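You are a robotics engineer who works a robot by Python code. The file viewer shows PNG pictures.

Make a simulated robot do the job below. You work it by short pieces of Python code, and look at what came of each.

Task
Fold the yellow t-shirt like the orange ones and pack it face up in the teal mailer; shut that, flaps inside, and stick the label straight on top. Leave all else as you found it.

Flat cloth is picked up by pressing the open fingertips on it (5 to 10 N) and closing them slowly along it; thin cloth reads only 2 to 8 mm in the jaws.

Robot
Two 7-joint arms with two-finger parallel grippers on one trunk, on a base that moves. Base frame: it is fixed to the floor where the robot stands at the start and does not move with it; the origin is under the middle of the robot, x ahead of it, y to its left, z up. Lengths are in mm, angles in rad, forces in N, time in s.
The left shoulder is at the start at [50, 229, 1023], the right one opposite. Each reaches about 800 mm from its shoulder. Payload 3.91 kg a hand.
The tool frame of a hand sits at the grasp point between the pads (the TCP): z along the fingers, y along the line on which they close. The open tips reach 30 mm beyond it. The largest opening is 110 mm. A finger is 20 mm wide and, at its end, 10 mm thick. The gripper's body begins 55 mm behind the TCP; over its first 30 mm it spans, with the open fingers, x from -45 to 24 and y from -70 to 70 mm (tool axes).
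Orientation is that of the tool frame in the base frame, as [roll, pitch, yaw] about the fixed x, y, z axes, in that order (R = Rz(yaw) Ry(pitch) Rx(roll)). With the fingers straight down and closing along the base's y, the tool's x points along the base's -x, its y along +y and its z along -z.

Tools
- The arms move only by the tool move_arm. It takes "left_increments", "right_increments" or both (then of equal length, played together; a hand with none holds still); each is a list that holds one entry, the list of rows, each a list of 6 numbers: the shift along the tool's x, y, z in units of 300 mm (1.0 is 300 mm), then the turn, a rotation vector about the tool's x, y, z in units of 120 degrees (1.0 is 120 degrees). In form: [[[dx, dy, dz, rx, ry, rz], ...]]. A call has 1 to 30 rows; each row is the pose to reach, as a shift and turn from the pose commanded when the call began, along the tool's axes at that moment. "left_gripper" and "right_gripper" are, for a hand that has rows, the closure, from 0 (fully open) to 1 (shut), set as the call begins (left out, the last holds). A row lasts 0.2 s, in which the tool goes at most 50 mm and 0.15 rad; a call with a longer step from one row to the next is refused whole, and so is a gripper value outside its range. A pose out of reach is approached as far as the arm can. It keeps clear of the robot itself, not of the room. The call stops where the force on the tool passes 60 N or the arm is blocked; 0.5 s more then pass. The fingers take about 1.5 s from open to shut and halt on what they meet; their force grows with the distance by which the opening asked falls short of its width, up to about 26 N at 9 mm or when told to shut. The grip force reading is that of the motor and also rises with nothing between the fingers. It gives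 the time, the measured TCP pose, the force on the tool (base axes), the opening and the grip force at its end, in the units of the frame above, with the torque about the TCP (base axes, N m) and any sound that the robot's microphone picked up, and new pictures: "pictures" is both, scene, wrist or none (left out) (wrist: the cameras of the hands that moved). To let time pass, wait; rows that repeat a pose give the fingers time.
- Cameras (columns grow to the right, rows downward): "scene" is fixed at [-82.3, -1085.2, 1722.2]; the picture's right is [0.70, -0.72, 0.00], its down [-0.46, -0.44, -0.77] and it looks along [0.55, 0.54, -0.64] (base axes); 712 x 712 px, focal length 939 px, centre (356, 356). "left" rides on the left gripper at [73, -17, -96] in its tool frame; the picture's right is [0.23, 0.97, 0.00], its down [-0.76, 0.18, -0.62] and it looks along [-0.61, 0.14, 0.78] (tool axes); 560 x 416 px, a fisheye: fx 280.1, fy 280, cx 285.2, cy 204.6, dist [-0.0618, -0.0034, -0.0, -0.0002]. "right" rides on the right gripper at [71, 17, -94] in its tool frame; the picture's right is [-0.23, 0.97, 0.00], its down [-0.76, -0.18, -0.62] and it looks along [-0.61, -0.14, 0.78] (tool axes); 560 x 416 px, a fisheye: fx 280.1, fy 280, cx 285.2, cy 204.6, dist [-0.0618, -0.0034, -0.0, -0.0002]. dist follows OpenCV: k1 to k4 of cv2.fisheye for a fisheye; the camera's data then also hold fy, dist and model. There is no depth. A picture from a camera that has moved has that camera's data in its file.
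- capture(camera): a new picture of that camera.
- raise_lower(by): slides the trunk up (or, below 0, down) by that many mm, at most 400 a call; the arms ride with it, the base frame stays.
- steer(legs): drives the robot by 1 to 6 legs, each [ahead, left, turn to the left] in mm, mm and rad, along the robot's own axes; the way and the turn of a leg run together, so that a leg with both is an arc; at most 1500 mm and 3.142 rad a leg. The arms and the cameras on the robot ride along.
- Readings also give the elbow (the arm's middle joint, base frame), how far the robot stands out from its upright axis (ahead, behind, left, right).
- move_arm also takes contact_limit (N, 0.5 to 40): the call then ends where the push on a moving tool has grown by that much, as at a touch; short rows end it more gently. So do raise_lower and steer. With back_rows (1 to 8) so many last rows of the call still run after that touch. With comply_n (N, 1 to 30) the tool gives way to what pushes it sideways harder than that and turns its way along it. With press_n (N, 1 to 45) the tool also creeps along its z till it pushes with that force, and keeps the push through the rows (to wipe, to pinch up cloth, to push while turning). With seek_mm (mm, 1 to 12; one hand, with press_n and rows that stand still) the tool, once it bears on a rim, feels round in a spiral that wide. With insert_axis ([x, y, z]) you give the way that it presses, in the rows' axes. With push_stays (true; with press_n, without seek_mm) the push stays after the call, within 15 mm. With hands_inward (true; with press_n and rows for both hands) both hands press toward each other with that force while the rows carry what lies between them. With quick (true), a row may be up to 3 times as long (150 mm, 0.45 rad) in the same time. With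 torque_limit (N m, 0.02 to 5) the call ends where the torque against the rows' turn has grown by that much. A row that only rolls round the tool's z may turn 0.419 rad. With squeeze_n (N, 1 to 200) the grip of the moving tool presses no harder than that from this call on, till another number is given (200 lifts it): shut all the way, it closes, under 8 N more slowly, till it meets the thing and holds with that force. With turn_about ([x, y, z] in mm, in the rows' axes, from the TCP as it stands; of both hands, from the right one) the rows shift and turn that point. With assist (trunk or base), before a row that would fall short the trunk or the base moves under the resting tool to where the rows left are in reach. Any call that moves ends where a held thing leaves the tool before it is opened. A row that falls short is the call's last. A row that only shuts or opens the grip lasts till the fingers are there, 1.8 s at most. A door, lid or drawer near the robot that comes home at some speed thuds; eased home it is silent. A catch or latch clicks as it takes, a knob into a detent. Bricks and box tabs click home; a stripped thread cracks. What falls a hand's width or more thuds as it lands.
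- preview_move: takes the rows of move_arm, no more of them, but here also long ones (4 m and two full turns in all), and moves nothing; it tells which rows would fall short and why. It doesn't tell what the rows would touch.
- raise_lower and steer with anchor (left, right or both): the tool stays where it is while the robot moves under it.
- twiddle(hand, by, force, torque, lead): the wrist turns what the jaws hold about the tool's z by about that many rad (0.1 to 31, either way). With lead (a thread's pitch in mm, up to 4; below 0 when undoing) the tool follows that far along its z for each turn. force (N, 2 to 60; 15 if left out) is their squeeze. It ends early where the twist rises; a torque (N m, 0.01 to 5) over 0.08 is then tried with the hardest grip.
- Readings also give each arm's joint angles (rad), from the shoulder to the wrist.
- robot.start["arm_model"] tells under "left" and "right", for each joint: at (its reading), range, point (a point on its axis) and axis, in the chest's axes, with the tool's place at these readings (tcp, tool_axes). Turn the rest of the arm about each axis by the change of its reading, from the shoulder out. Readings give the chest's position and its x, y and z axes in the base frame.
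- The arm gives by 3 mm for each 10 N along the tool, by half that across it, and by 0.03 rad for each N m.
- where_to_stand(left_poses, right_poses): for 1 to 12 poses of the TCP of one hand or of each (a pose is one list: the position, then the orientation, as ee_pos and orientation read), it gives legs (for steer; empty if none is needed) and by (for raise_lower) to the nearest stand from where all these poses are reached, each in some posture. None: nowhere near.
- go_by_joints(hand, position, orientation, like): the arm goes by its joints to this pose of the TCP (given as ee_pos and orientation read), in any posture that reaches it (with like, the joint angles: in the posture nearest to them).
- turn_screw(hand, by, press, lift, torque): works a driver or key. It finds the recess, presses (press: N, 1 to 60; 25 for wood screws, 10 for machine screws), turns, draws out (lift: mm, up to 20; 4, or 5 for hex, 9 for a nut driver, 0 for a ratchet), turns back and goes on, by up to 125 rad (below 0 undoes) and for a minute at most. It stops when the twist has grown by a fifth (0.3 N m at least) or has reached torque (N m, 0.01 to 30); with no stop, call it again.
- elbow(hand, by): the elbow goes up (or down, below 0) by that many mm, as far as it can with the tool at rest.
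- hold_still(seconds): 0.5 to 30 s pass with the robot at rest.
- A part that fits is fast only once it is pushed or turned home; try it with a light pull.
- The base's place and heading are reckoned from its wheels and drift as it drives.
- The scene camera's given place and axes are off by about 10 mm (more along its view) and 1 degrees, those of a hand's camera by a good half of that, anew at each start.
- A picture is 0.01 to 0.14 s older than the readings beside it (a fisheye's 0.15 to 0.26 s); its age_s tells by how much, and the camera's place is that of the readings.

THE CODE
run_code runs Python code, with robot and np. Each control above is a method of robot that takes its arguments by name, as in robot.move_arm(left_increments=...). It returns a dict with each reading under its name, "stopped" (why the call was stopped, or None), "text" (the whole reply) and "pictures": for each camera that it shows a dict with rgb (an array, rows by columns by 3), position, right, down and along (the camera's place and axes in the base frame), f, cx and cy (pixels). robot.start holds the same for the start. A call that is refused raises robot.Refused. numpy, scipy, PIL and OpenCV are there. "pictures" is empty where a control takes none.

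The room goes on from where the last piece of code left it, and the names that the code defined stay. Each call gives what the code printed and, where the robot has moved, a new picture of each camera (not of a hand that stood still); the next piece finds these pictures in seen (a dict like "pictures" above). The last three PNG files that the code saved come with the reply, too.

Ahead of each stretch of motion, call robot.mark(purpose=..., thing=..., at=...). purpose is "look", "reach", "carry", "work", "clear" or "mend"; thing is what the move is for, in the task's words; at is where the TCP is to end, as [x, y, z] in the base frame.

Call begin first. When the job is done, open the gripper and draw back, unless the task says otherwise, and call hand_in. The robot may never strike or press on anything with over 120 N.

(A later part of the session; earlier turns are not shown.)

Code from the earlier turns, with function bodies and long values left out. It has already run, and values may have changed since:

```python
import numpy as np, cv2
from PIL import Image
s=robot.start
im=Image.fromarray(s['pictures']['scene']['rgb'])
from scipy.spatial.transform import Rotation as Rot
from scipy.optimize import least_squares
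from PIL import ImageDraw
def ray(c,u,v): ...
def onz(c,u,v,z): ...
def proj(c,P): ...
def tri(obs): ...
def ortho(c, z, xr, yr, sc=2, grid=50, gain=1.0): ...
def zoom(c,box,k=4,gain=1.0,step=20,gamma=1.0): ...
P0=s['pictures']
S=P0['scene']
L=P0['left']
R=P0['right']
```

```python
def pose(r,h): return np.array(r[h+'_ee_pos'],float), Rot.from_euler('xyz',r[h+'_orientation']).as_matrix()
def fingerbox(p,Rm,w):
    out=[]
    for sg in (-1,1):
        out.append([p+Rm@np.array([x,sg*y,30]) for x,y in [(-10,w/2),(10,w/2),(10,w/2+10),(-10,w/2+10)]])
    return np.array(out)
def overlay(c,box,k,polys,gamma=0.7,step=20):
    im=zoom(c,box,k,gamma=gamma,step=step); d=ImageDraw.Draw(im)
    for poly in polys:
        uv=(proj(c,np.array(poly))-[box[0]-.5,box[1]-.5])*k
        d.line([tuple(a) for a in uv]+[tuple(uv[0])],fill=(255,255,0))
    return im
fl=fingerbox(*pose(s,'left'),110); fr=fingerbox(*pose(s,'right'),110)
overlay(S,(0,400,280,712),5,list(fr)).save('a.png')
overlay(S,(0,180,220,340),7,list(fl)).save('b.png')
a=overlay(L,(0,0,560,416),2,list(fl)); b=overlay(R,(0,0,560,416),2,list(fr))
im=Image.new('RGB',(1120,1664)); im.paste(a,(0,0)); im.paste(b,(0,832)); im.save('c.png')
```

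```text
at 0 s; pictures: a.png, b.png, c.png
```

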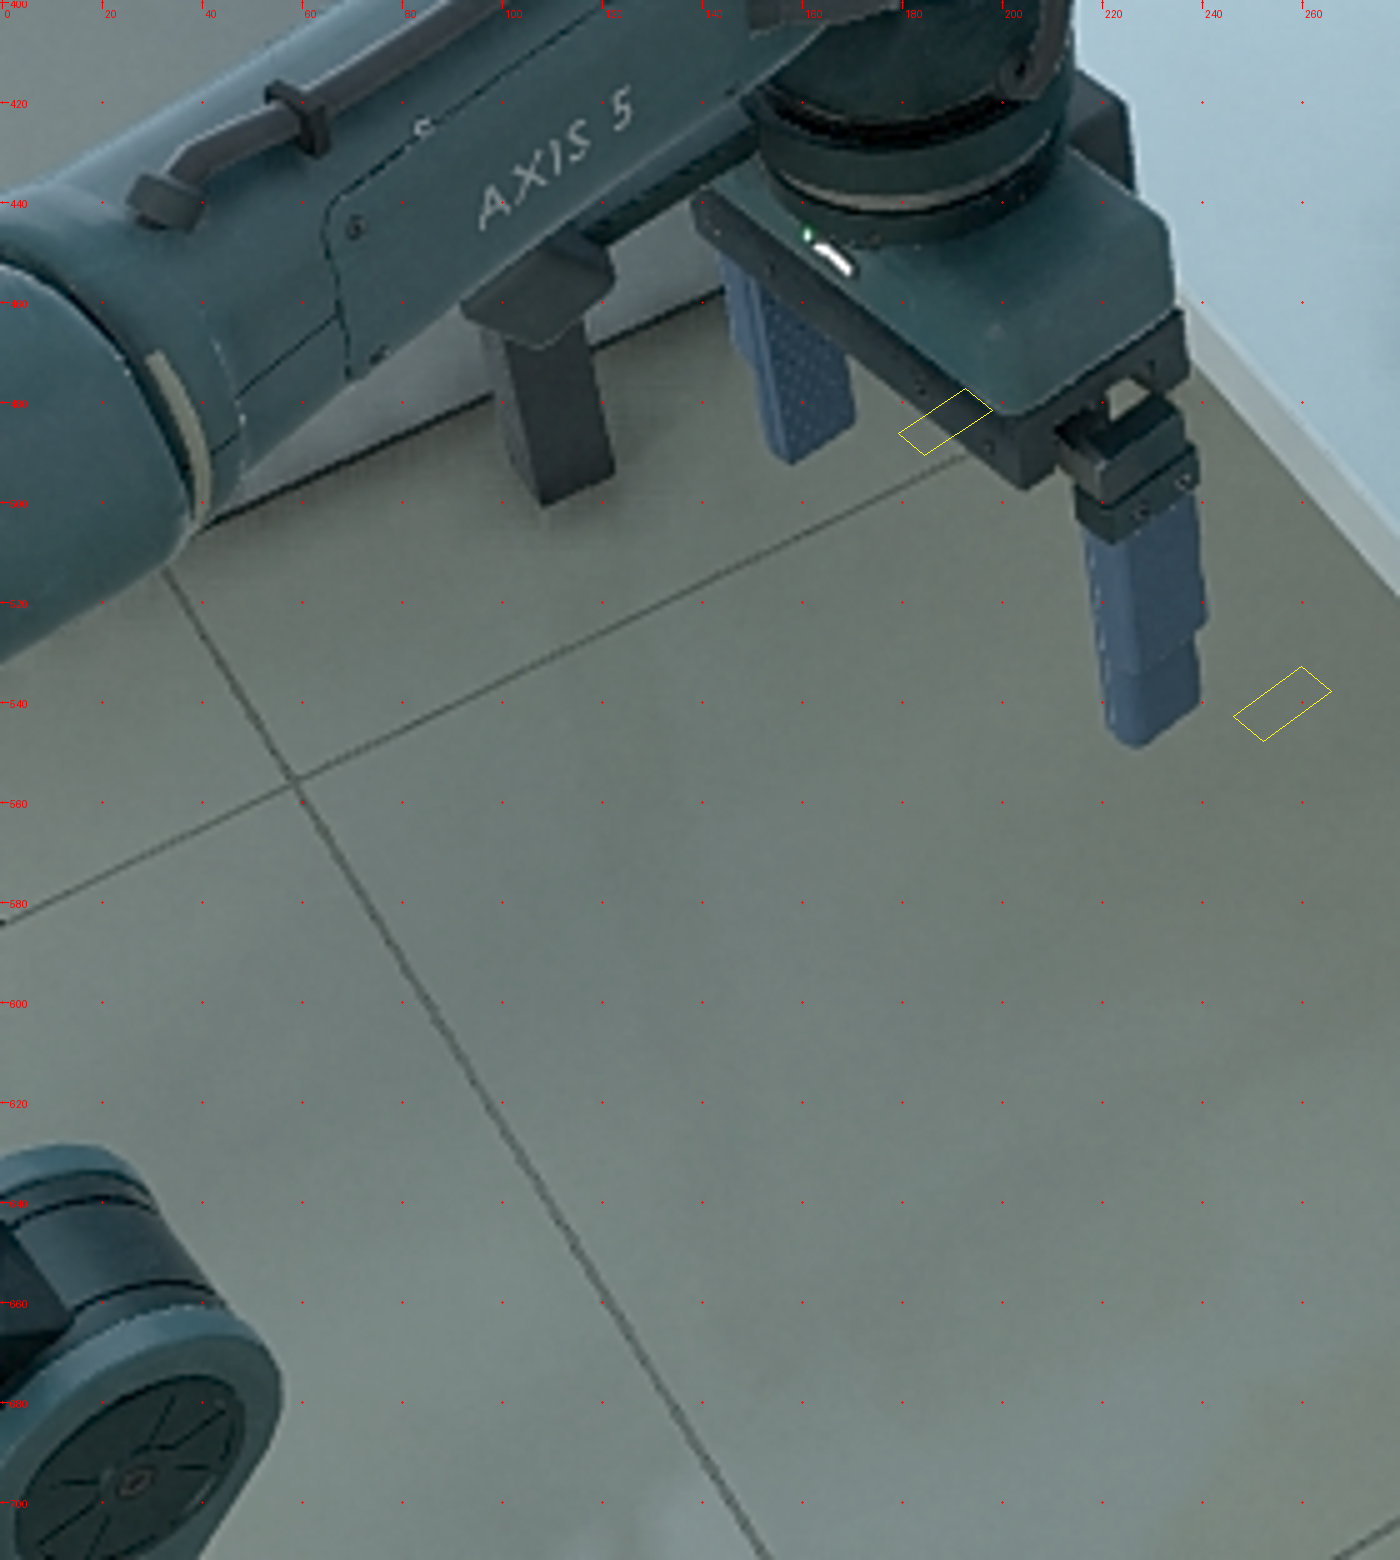

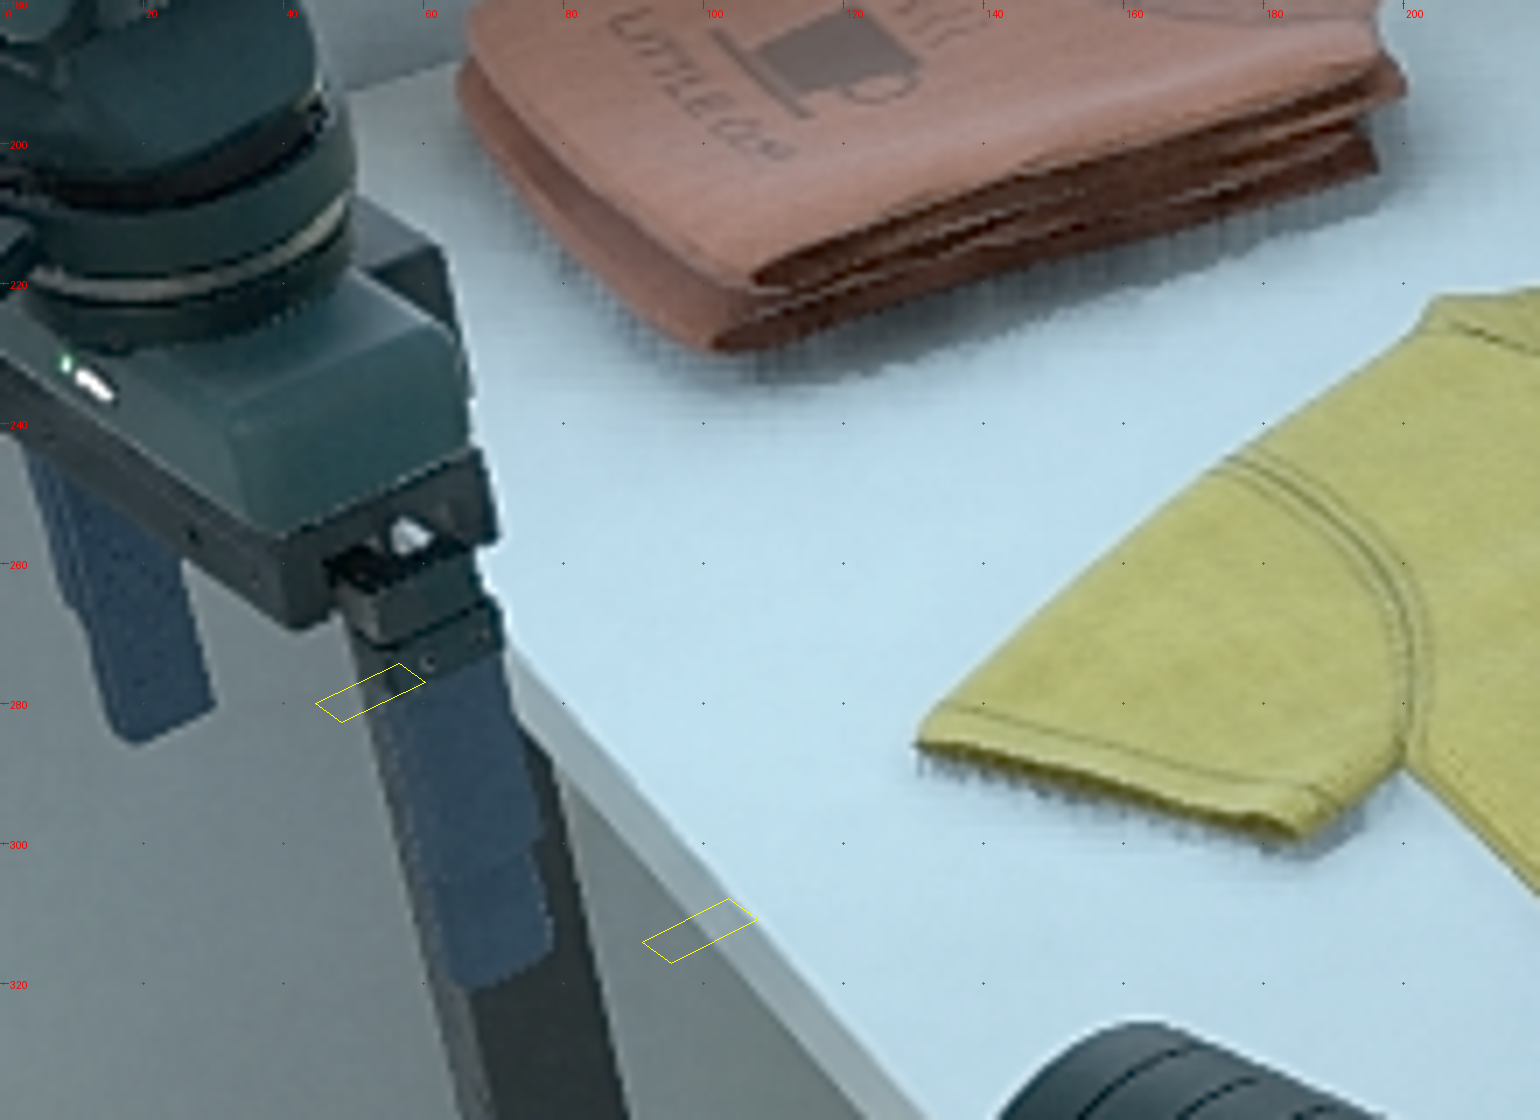

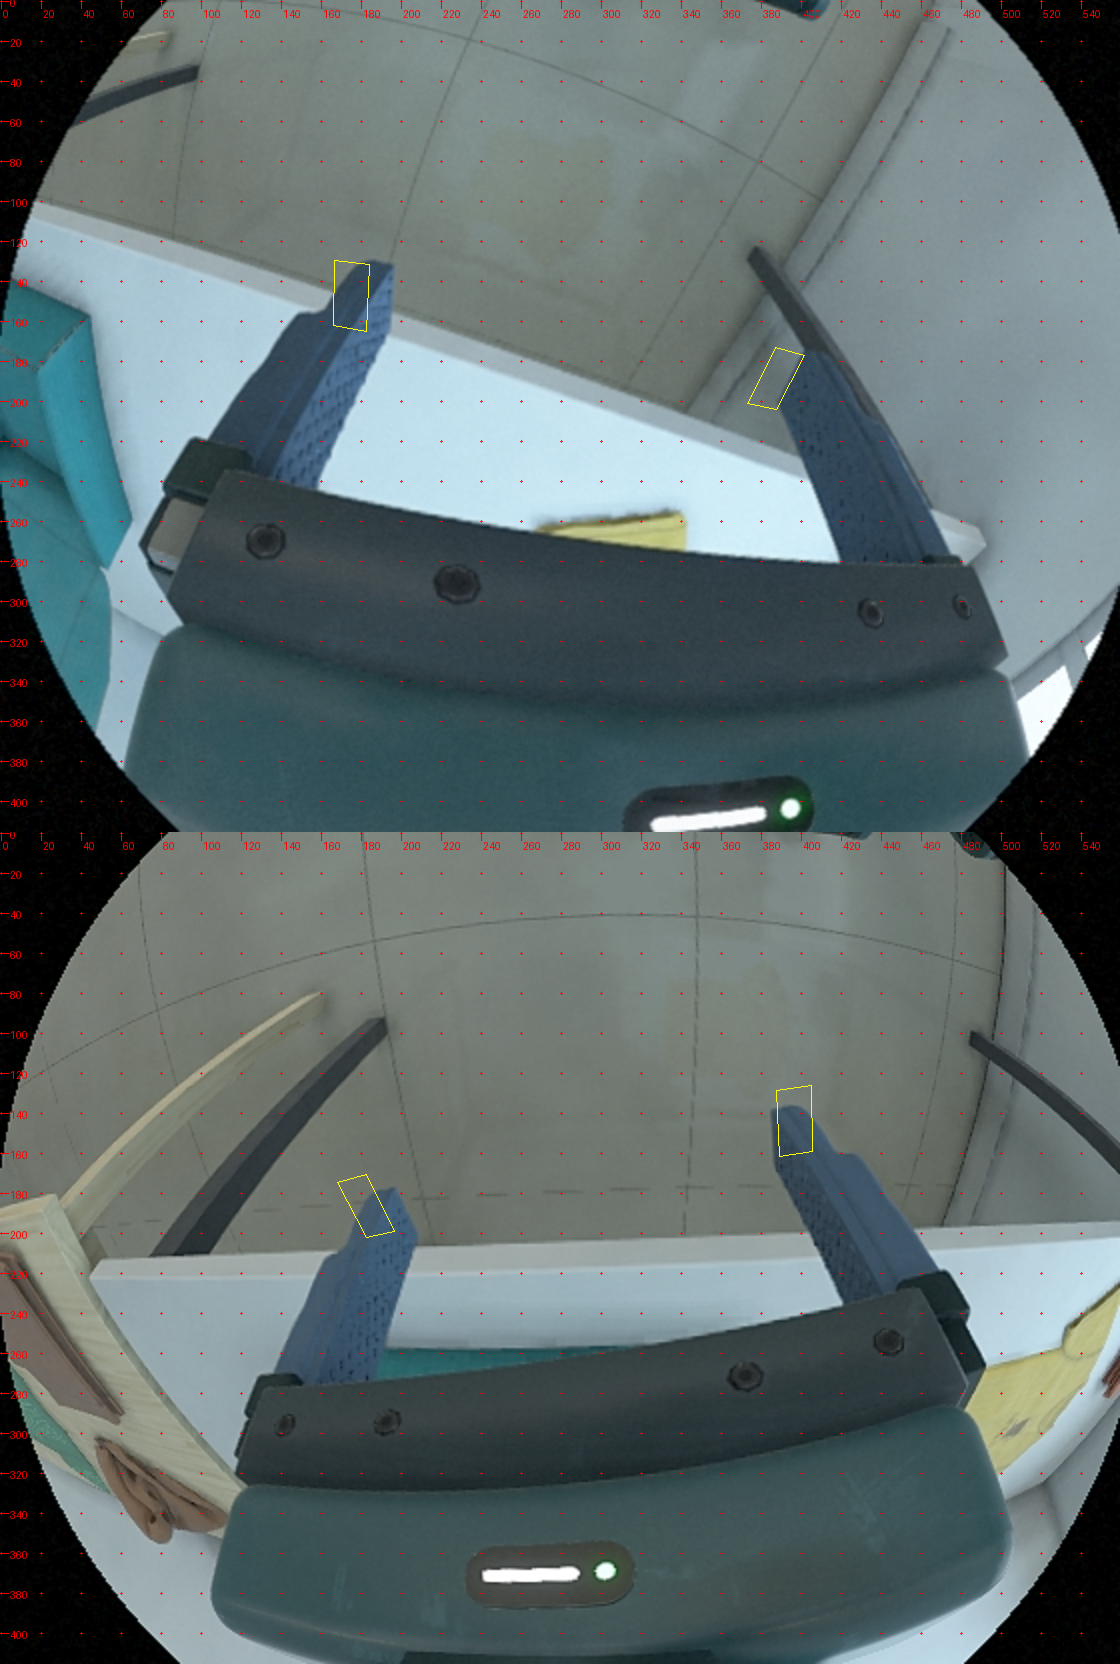

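```python
def adj(c,x):
    # x: shift (cam axes, mm), rotation (cam axes, rad)
    M=np.stack([c['right'],c['down'],c['along']],1).astype(float)
    U,_,Vt=np.linalg.svd(M); M=U@Vt
    c2=dict(c); c2['position']=np.array(c['position'])+M@x[:3]
    M2=M@Rot.from_rotvec(x[3:6]).as_matrix()
    c2['right'],c2['down'],c2['along']=M2.T
    return c2
pl,Rl=pose(s,'left'); pr,Rr=pose(s,'right')
T=lambda p,Rm,v:p+Rm@np.array(v,float)
known=[ # camname, cam, point, uv, sigma
('scene',S,T(pr,Rr,[10,55,30]),(157.5,492.3),2.5),('scene',S,T(pr,Rr,[-10,55,30]),(171,483.5),2.5),
('scene',S,T(pr,Rr,[10,-63,30]),(227,549),2.5),('scene',S,T(pr,Rr,[-10,-63,30]),(239.5,540.5),2.5),
('scene',S,T(pl,Rl,[10,55,30]),(19,286),2.5),('scene',S,T(pl,Rl,[-10,55,30]),(30.3,280.3),2.5),
('scene',S,T(pl,Rl,[10,-63,30]),(67,321),2.5),('scene',S,T(pl,Rl,[-10,-63,30]),(78.5,315),2.5),
('left',L,T(pl,Rl,[10,-55,30]),(196.5,132.5),1),('left',L,T(pl,Rl,[-10,-55,30]),(195,165),1),
('left',L,T(pl,Rl,[10,55,30]),(402,174.5),1),('left',L,T(pl,Rl,[-10,55,30]),(388.5,201),1),
('right',R,T(pr,Rr,[10,-55,30]),(196.5,177.5),1),('right',R,T(pr,Rr,[-10,-55,30]),(209,202),1),
('right',R,T(pr,Rr,[10,55,30]),(385,138.5),1),('right',R,T(pr,Rr,[-10,55,30]),(386.5,167),1.5)]
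pts={'A':[('scene',S,58.5,555.5),('left',L,379,81),('right',R,476.5,64)],
'B':[('left',L,235,20),('right',R,348,41.5)],
'FLb':[('scene',S,291,449),('left',L,44.5,157)],
'FLt':[('scene',S,288.5,410),('left',L,18.5,184)],
'BLt':[('scene',S,442,339),('left',L,54,284)],
'FRb':[('scene',S,418.5,583)],'FRt':[('scene',S,421.5,542)],'BRb':[('scene',S,574.5,487.5)],'BRt':[('scene',S,583.5,448)],
'BLb':[('left',L,65.5,259)],
'sl':[('scene',S,130.5,286.5),('left',L,340,255.5)],
'leg':[('scene',S,108,500.5),('left',L,376,123),('right',R,485,99)],
'tFL':[('left',L,492,272)],'tFR':[('right',R,45,223)],'tBL':[('scene',S,316,115)],
}
edge=[('left',L,17,109),('left',L,196,167),('left',L,404,240),('right',R,120,222),('right',R,300,219),('right',R,559,203),('scene',S,73,272.5),('scene',S,132,339.5),('scene',S,237,458),('scene',S,280,508),('scene',S,462,711)]
names=list(pts)
def unpack(x): return {'scene':x[0:6],'left':x[6:12],'right':x[12:18]},x[18],x[19:21],{n:x[21+3*i:24+3*i] for i,n in enumerate(names)}
def res(x):
    C,zt,ln,Q=unpack(x); r=[]
    r+=list(C['scene']/[10,10,20,.017,.017,.017])
    for h in('left','right'): r+=list(C[h]/[6,6,10,.01,.01,.01])
    for n,c,P,uv,sg in known: r+=list((proj(adj(c,C[n]),P)-uv)/sg)
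    for k,o in pts.items():
        for n,c,u,v in o: r+=list((proj(adj(c,C[n]),Q[k])-[u,v])/1.2)
    for k in('A','B','leg'): r.append(Q[k][2]/2)
    for k in('FLb','FRb','BRb','BLb','tFL','tFR','tBL'): r.append((Q[k][2]-zt)/1)
    r.append((Q['sl'][2]-zt-4)/2)
    for a in('FL','FR','BR','BL'): r+=list((Q[a+'t'][:2]-Q[a+'b'][:2])/2); 
    for a in('FR','BR','BL'): r.append((Q[a+'t'][2]-Q['FLt'][2])/1.5)
    r+=list((Q['FLb']+Q['BRb']-Q['FRb']-Q['BLb'])[:2]/2)
    e1=Q['FLb']-Q['FRb'];e2=Q['BRb']-Q['FRb']; r.append(e1@e2/np.linalg.norm(e1)/2)
    for n,c,u,v in edge:
        P=onz(adj(c,C[n]),u,v,zt); r.append((P[0]-ln[0]-ln[1]*P[1])/2.5)
    for k in('tFL','tFR'): r.append((Q[k][0]-ln[0]-ln[1]*Q[k][1])/3)
    e=Q['tBL']-Q['tFL']; r.append((e[0]*ln[1]+e[1])/15)
    return np.array(r)
x0=np.zeros(21+3*len(names)); x0[18]=780; x0[19:21]=[550,.18]
for i,n in enumerate(names):
    _,c,u,v=pts[n][0]; x0[21+3*i:24+3*i]=onz(c,u,v,0 if n in('A','B','leg') else 850 if n.endswith('t') else 780)
sol=least_squares(res,x0,x_scale='jac')
C,zt,ln,Q=unpack(sol.x); np.set_printoptions(precision=3,suppress=True,linewidth=150)
print(sol.cost,C,zt,ln); print({k:np.round(v,1) for k,v in Q.items()}); print(np.round(sol.fun,1))
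print(np.sqrt(np.diag(np.linalg.inv(sol.jac.T@sol.jac)))[:21])
def fix(c,n): return adj(c,C[n])
S1=fix(S,'scene')
ortho(S1,zt+4,(400,1350),(-950,650),1,gain=1.3).save('a.png')
```

```text
12.68997869042713 {'scene': array([3.754, 9.547, 3.784, 0.009, 0.024, 0.008]), 'left': array([-8.197,  0.203,  3.183,  0.008, -0.001,  0.012]), 'right': array([ -1.745,  -3.766, -13.962,  -0.013,  -0.01 ,   0.002])} 796.3347970059466 [550.634   0.194]
{'A': array([482.5, 338.1,  -0.1]), 'B': array([ 368.7, -254.9,   -0.1]), 'FLb': array([ 543.5, -401.6,  796.5]), 'FLt': array([ 542.9, -401.5,  869.4]), 'BLt': array([ 804.3, -452.9,  868.9]), 'FRb': array([ 489.6, -674.9,  796.3]), 'FRt': array([ 490.1, -674.3,  869.7]), 'BRb': array([ 750.4, -726.6,  796.3]), 'BRt': array([ 750.5, -726.8,  869.4]), 'BLb': array([ 804.3, -453.3,  796.4]), 'sl': array([626.5,  73.1, 800.2]), 'leg': array([659.7, 392.6,   0.1]), 'tFL': array([640.6, 462.3, 796.4]), 'tFR': array([ 369.7, -931.8,  796.3]), 'tBL': array([1330.7,  327.1,  796.3])}
[ 0.4  1.   0.2  0.5  1.4  0.5 -1.4  0.   0.3  0.8 -0.1  1.2 -0.3 -0.6 -1.4 -1.3 -1.   0.2  0.2  0.6  0.3  0.5 -0.6  0.2 -0.1 -0.6  0.1  0.3  0.5
  0.2 -0.2 -0.3  0.1 -0.5  0.4 -0.6 -0.3  1.3  0.1 -1.  -0.4  0.6 -0.1 -0.8  0.   0.3  0.  -0.4  0.   0.8 -0.2 -0.3 -0.3  0.1 -0.5 -0.2 -0.3 -0.5
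  0.4  0.3  0.1 -0.   0.3 -0.3  0.3 -0.   0.3 -0.1 -0.  -0.2 -0.6  0.2 -0.  -0.1  0.   0.3 -0.1 -0.1 -0.1 -0.   0.2 -0.  -0.1  0.  -0.1  0.1  0.2
  0.1  0.7 -0.2 -0.4  0.1 -0.  -0.1  0.  -0.  -0.  -0.  -0.  -0.1  0.1  0.2 -0.  -0.   0.   0.   0.  -0.  -0.1 -0.3  0.1  0.2  0.3  0.  -0.1  0.
  0.2  0.2 -0.  -0.3  0.  -0.1 -0.2  0.7 -0.3 -0.1 -0.7  0.1 -0.2  0.2  0.1  0.1 -0.4  0.4  0.   0.  -0.1]
[4.658 4.671 7.088 0.004 0.004 0.004 0.862 0.804 0.762 0.005 0.005 0.003 0.926 0.943 0.964 0.006 0.005 0.003 2.135 1.929 0.003]
at 0 s; pictures: a.png
```

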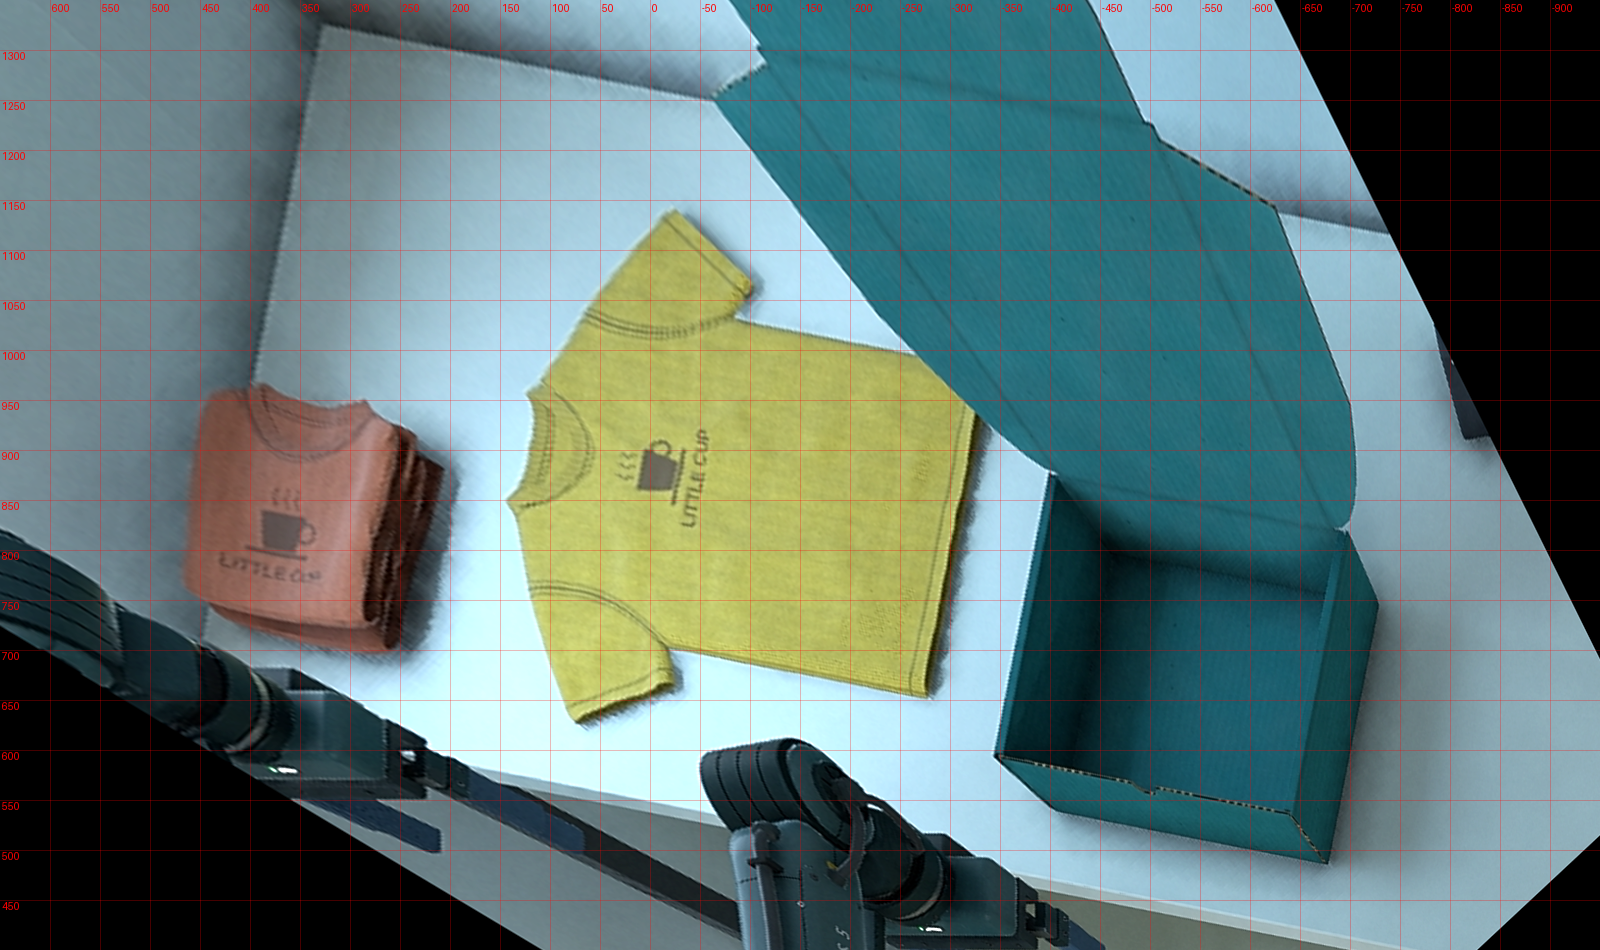

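```python
ang=-np.arctan(ln[1]); O=np.array([ln[0],0,0]); RT=Rot.from_euler('z',ang).as_matrix()
def W(p): return O+np.asarray(p,float)@RT.T     # table frame -> base
def Tb(p): return (np.asarray(p,float)-O)@RT      # base -> table
def orthoT(c,z,xr,yr,sc=2,grid=50,gain=1.0,gamma=1.0):
    xs=np.arange(xr[1],xr[0],-1/sc); ys=np.arange(yr[1],yr[0],-1/sc)
    X,Y=np.meshgrid(xs,ys,indexing='ij')
    uv=proj(c,W(np.stack([X,Y,np.full_like(X,z)],-1))).astype(np.float32)
    o=cv2.remap(c['rgb'],uv[...,0],uv[...,1],cv2.INTER_CUBIC)
    o=(np.clip(o.astype(float)*gain/255,0,1)**gamma*255).astype(np.uint8)
    im=Image.fromarray(o); d=ImageDraw.Draw(im,'RGBA')
    if grid:
        for x in range(int(np.ceil(xr[0]/grid)*grid),int(xr[1]),grid):
            r=(xr[1]-x)*sc; d.line([(0,r),(im.width,r)],fill=(255,0,0,70)); d.text((2,r),str(x),fill=(255,0,0,255))
        for y in range(int(np.ceil(yr[0]/grid)*grid),int(yr[1]),grid):
            r=(yr[1]-y)*sc; d.line([(r,0),(r,im.height)],fill=(255,0,0,70)); d.text((r+2,2),str(y),fill=(255,0,0,255))
    return im
def avgcap(n,k=6):
    cs=[robot.capture(camera=n) for _ in range(k)]
    c=cs[0]['pictures'][n] if 'pictures' in cs[0] else cs[0]
    c=dict(c); c['rgb']=np.mean([(q['pictures'][n] if 'pictures' in q else q)['rgb'].astype(float) for q in cs],0).round().astype(np.uint8)
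    return fix(c,n)
S1=avgcap('scene')
print(ang,{k:np.round(Tb(v)) for k,v in Q.items()})
orthoT(S1,zt+5,(0,700),(-320,300),2,gain=1.2).save('a.png')
orthoT(S1,zt+40,(0,400),(200,560),3,gain=1.4).save('b.png')
zoom(S1,(55,140,215,240),10,gamma=0.7,step=10).save('c.png')
```

```text
-0.19195174195735323 {'A': array([-131.,  319.,   -0.]), 'B': array([-130., -285.,   -0.]), 'FLb': array([  70., -396.,  797.]), 'FLt': array([  69., -396.,  869.]), 'BLt': array([ 335., -396.,  869.]), 'FRb': array([  69., -674.,  796.]), 'FRt': array([  69., -673.,  870.]), 'BRb': array([ 335., -675.,  796.]), 'BRt': array([ 335., -675.,  869.]), 'BLb': array([ 335., -397.,  796.]), 'sl': array([ 60.,  86., 800.]), 'leg': array([ 32., 406.,   0.]), 'tFL': array([  0., 471., 796.]), 'tFR': array([   0., -949.,  796.]), 'tBL': array([703., 470., 796.])}
at 0 s; pictures: a.png, b.png, c.png
```

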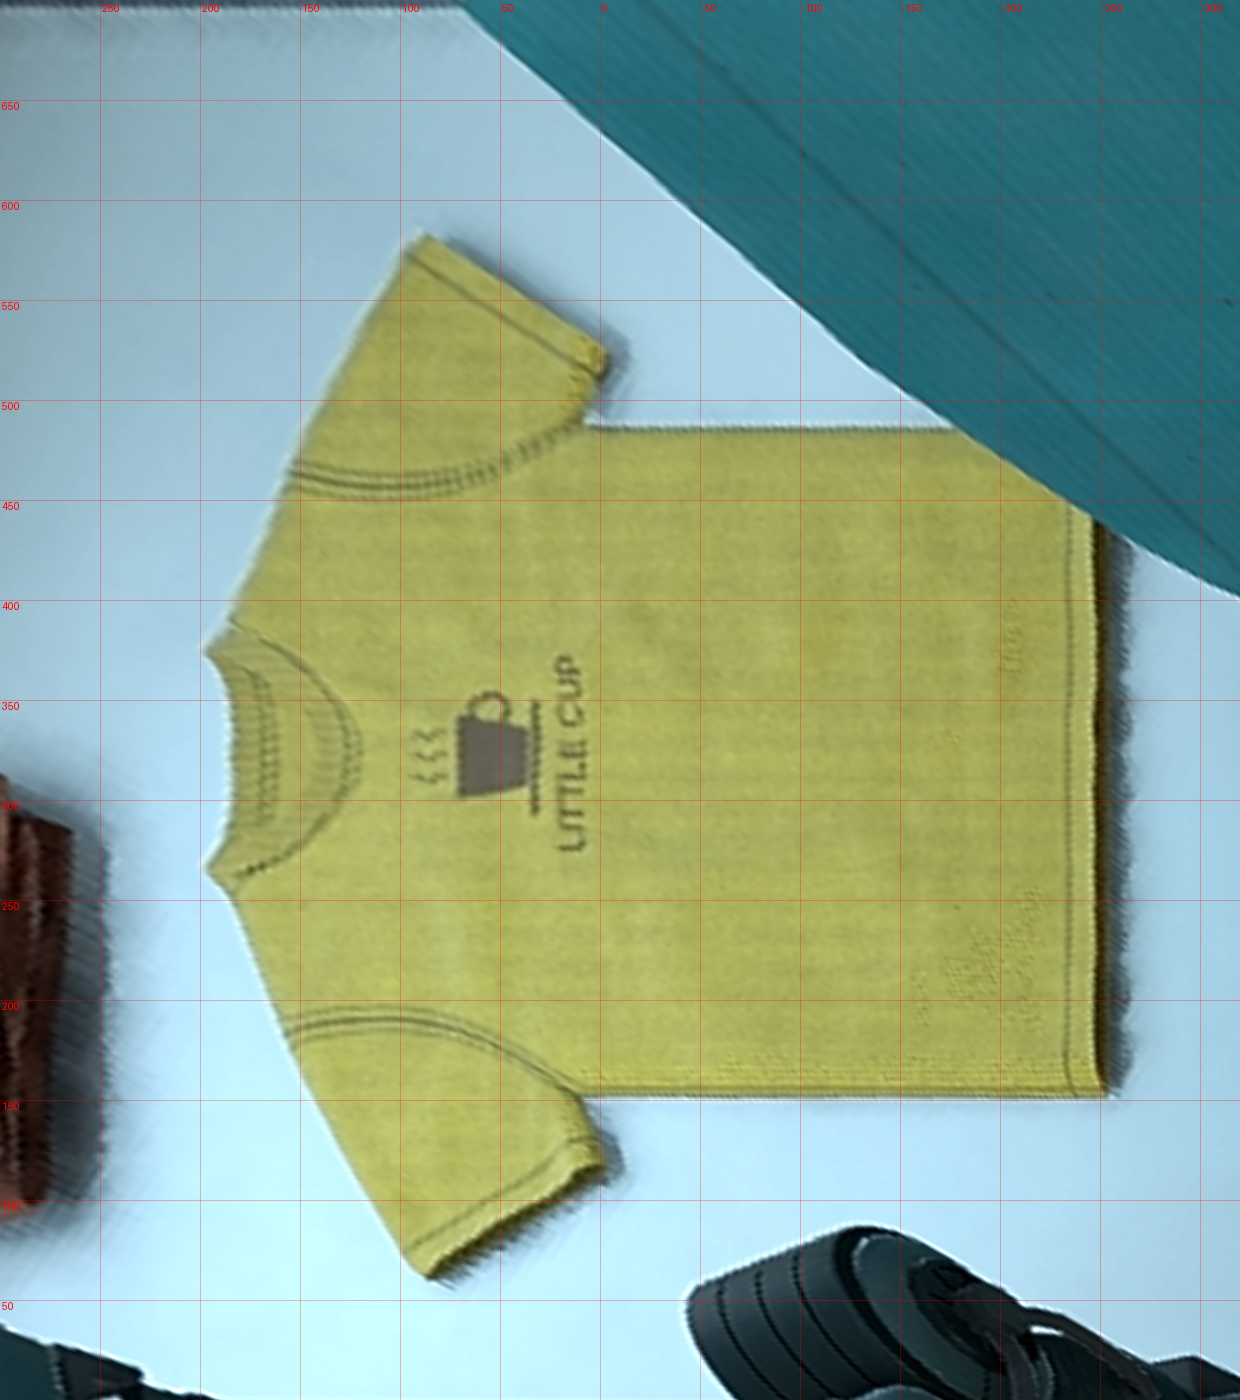

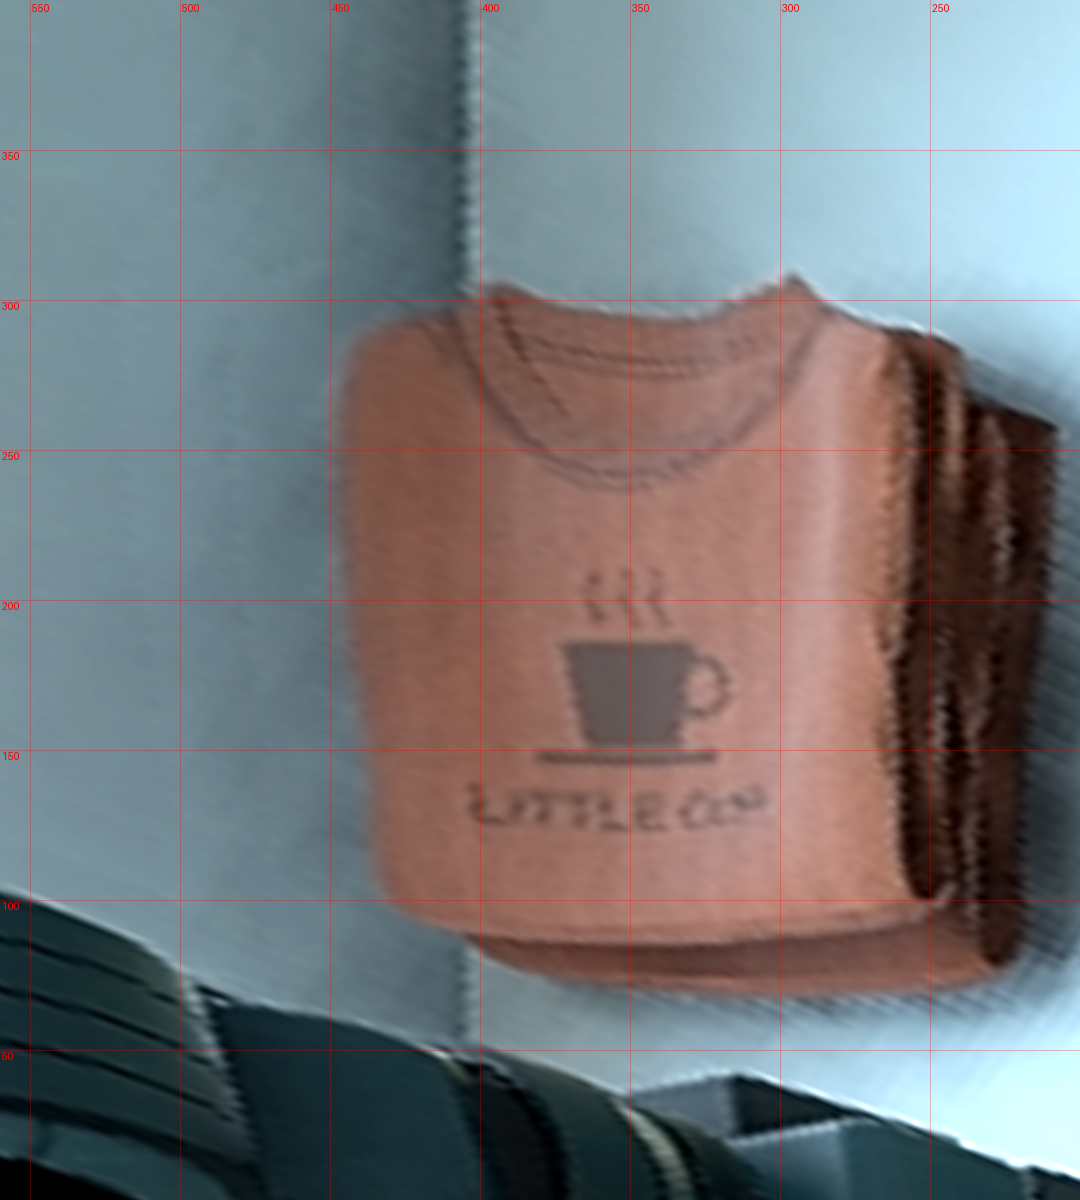

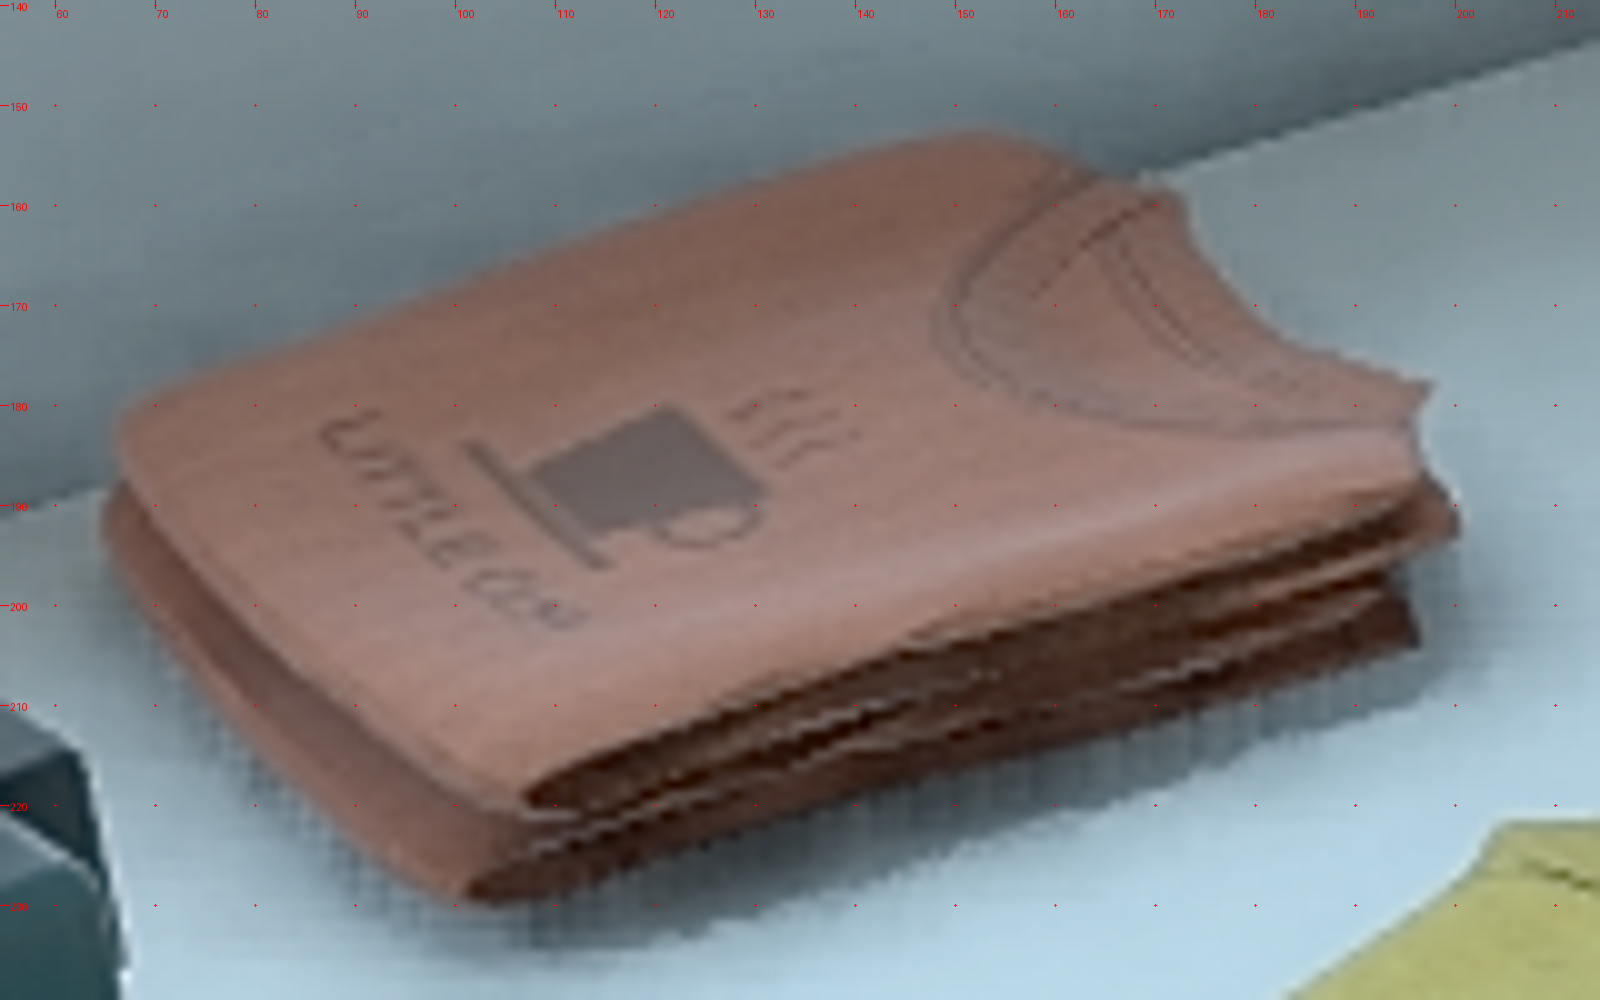

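```python
AM=s['arm_model']
def fk(h,q):
    m=AM[h]; Rm=np.eye(3); t=np.zeros(3); P=[]
    for i in range(7):
        a=np.array(m['axis'][i]); a=a/np.linalg.norm(a); p=np.array(m['point'][i])
        P.append(Rm@p+t)
        Ri=Rot.from_rotvec(a*(q[i]-m['at'][i])).as_matrix()
        t=Rm@(p-Ri@p)+t; Rm=Rm@Ri
    return Rm@np.array(m['tcp'])+t, Rm@np.array(m['tool_axes']).T, np.array(P)
print(fk('left',AM['left']['at'])[:2], pose(s,'left'))
for h in('left','right'): print(np.round(fk(h,np.zeros(7))[2]),np.round(fk(h,np.zeros(7))[0]))
def TR(z,x):
    # tool rotation in table frame from z axis and approx x axis
    z=np.array(z,float); z/=np.linalg.norm(z); x=np.array(x,float); x-=z*(x@z); x/=np.linalg.norm(x)
    return np.stack([x,np.cross(z,x),z],1)
def P6(p,Rt): return list(W(p))+list(Rot.from_matrix(RT@Rt).as_euler('xyz'))
RL=TR([0,0,-1],[0,1,0])
for U in (300,411,460,500,560):
    r=robot.where_to_stand(left_poses=[P6([U,160,830],RL)],right_poses=[P6([U,-235,830],RL)])
    print(U,r['text'] if 'text' in r else r)
print(Tb([0,0,0]))
```

```text
(array([418.9, -44.6, -53.6]), array([[-1.   ,  0.   ,  0.005],
       [ 0.   ,  1.   , -0.007],
       [-0.005, -0.007, -1.   ]])) (array([418.9, -44.7, 969.9]), array([[-1.   , -0.001,  0.006],
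       [-0.001,  1.   , -0.007],
       [-0.006, -0.007, -1.   ]]))
[[  50.  165.    0.]
 [  50.  229.    0.]
 [  50.  229.  -93.]
 [  70.  229. -310.]
 [  50.  229. -406.]
 [  50.  229. -610.]
 [  50.  229. -665.]] [  50.  229. -800.]
[[  50. -165.    0.]
 [  50. -229.    0.]
 [  50. -229.  -93.]
 [  70. -229. -310.]
 [  50. -229. -406.]
 [  50. -229. -610.]
 [  50. -229. -665.]] [  50. -229. -800.]
300 legs: [[375.0, 0.0, 0.0]]
by: 0.0
411 legs: [[375.0, -75.0, 0.0]]
by: 0.0
460 legs: None
by: None
500 legs: None
by: None
560 legs: None
by: None
[-540.521 -105.047    0.   ]
at 0 s; pictures: scene
```

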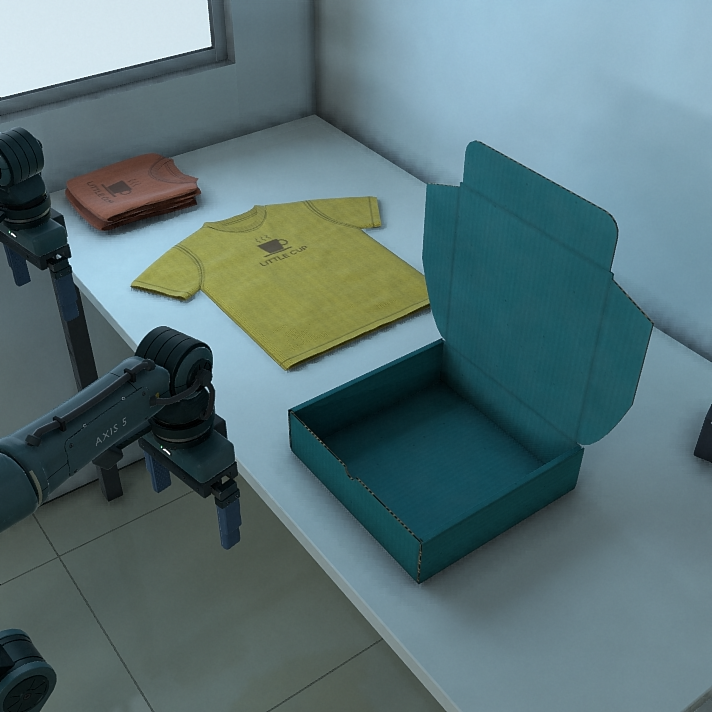

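```python
def camT(c):
    c=dict(c); c['position']=Tb(c['position'])
    for k in('right','down','along'): c[k]=np.array(c[k])@RT
    return c
ST=camT(S1); LT=camT(fix(L,'left')); RTc=camT(fix(R,'right'))
def onplane(c,u,v,n,d):
    r=ray(c,u,v); n=np.array(n,float); p=np.array(c['position']); return p+r*(d-n@p)/(n@r)
a=onplane(ST,460,182,[0,1,0],-403); b=onplane(ST,613,274,[0,1,0],-668); print(a,b)
for V in(-400,-405,-410): print(onplane(ST,459,186,[0,1,0],V),onplane(ST,445,341,[0,1,0],V))
for V in(-660,-665,-670): print(onplane(ST,611,279,[0,1,0],V),onplane(ST,577,442,[0,1,0],V))
m=(a+b)/2; h=np.array([334,0,869.]); d=m-h; d[1]=0; print(np.linalg.norm(d),np.degrees(np.arctan2(d[0],d[2])))
n=np.array([d[2],0,-d[0]]); n/=np.linalg.norm(n)
for nm,uv in dict(lf_top=(426.5,183),lf_low=(422,256),rf_top=(653,323),rf_low=(632.5,403),ff_l=(477,140),ff_r=(605,212)).items(): print(nm,onplane(ST,*uv,n,n@h))
print('device',onz(ST,693.5,454,zt))
r=robot.preview_move(left_increments=[[[0,0,-0.1,0,0,0]]]); print(r)
zoom(S1,(410,130,712,500),4,gamma=0.6).save('a.png')
```

```text
[ 337.462 -403.    1127.805] [ 327.727 -668.    1135.018]
[ 339.171 -400.    1120.151] [ 338.278 -400.     865.89 ]
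[ 334.415 -405.    1123.896] [ 333.527 -405.     871.243]
[ 329.659 -410.    1127.641] [ 328.777 -410.     876.596]
[ 337.383 -660.    1120.11 ] [ 340.255 -660.     864.759]
[ 330.314 -665.    1125.69 ] [ 333.159 -665.     872.744]
[ 323.245 -670.    1131.27 ] [ 326.063 -670.     880.73 ]
262.41522879860054 -0.30688975075458
lf_top [ 332.755 -343.552 1101.451]
lf_low [ 333.378 -343.035  985.046]
rf_top [ 332.751 -728.219 1102.259]
rf_low [ 333.375 -728.221  985.592]
ff_l [ 332.231 -431.755 1199.324]
ff_r [ 332.242 -637.861 1197.208]
device [ 514.381 -727.863  796.335]
{'stopped': None, 'text': 'every row is in reach', 'every row is in reach': '', 'pictures': {}}
at 0 s; pictures: scene, a.png
```

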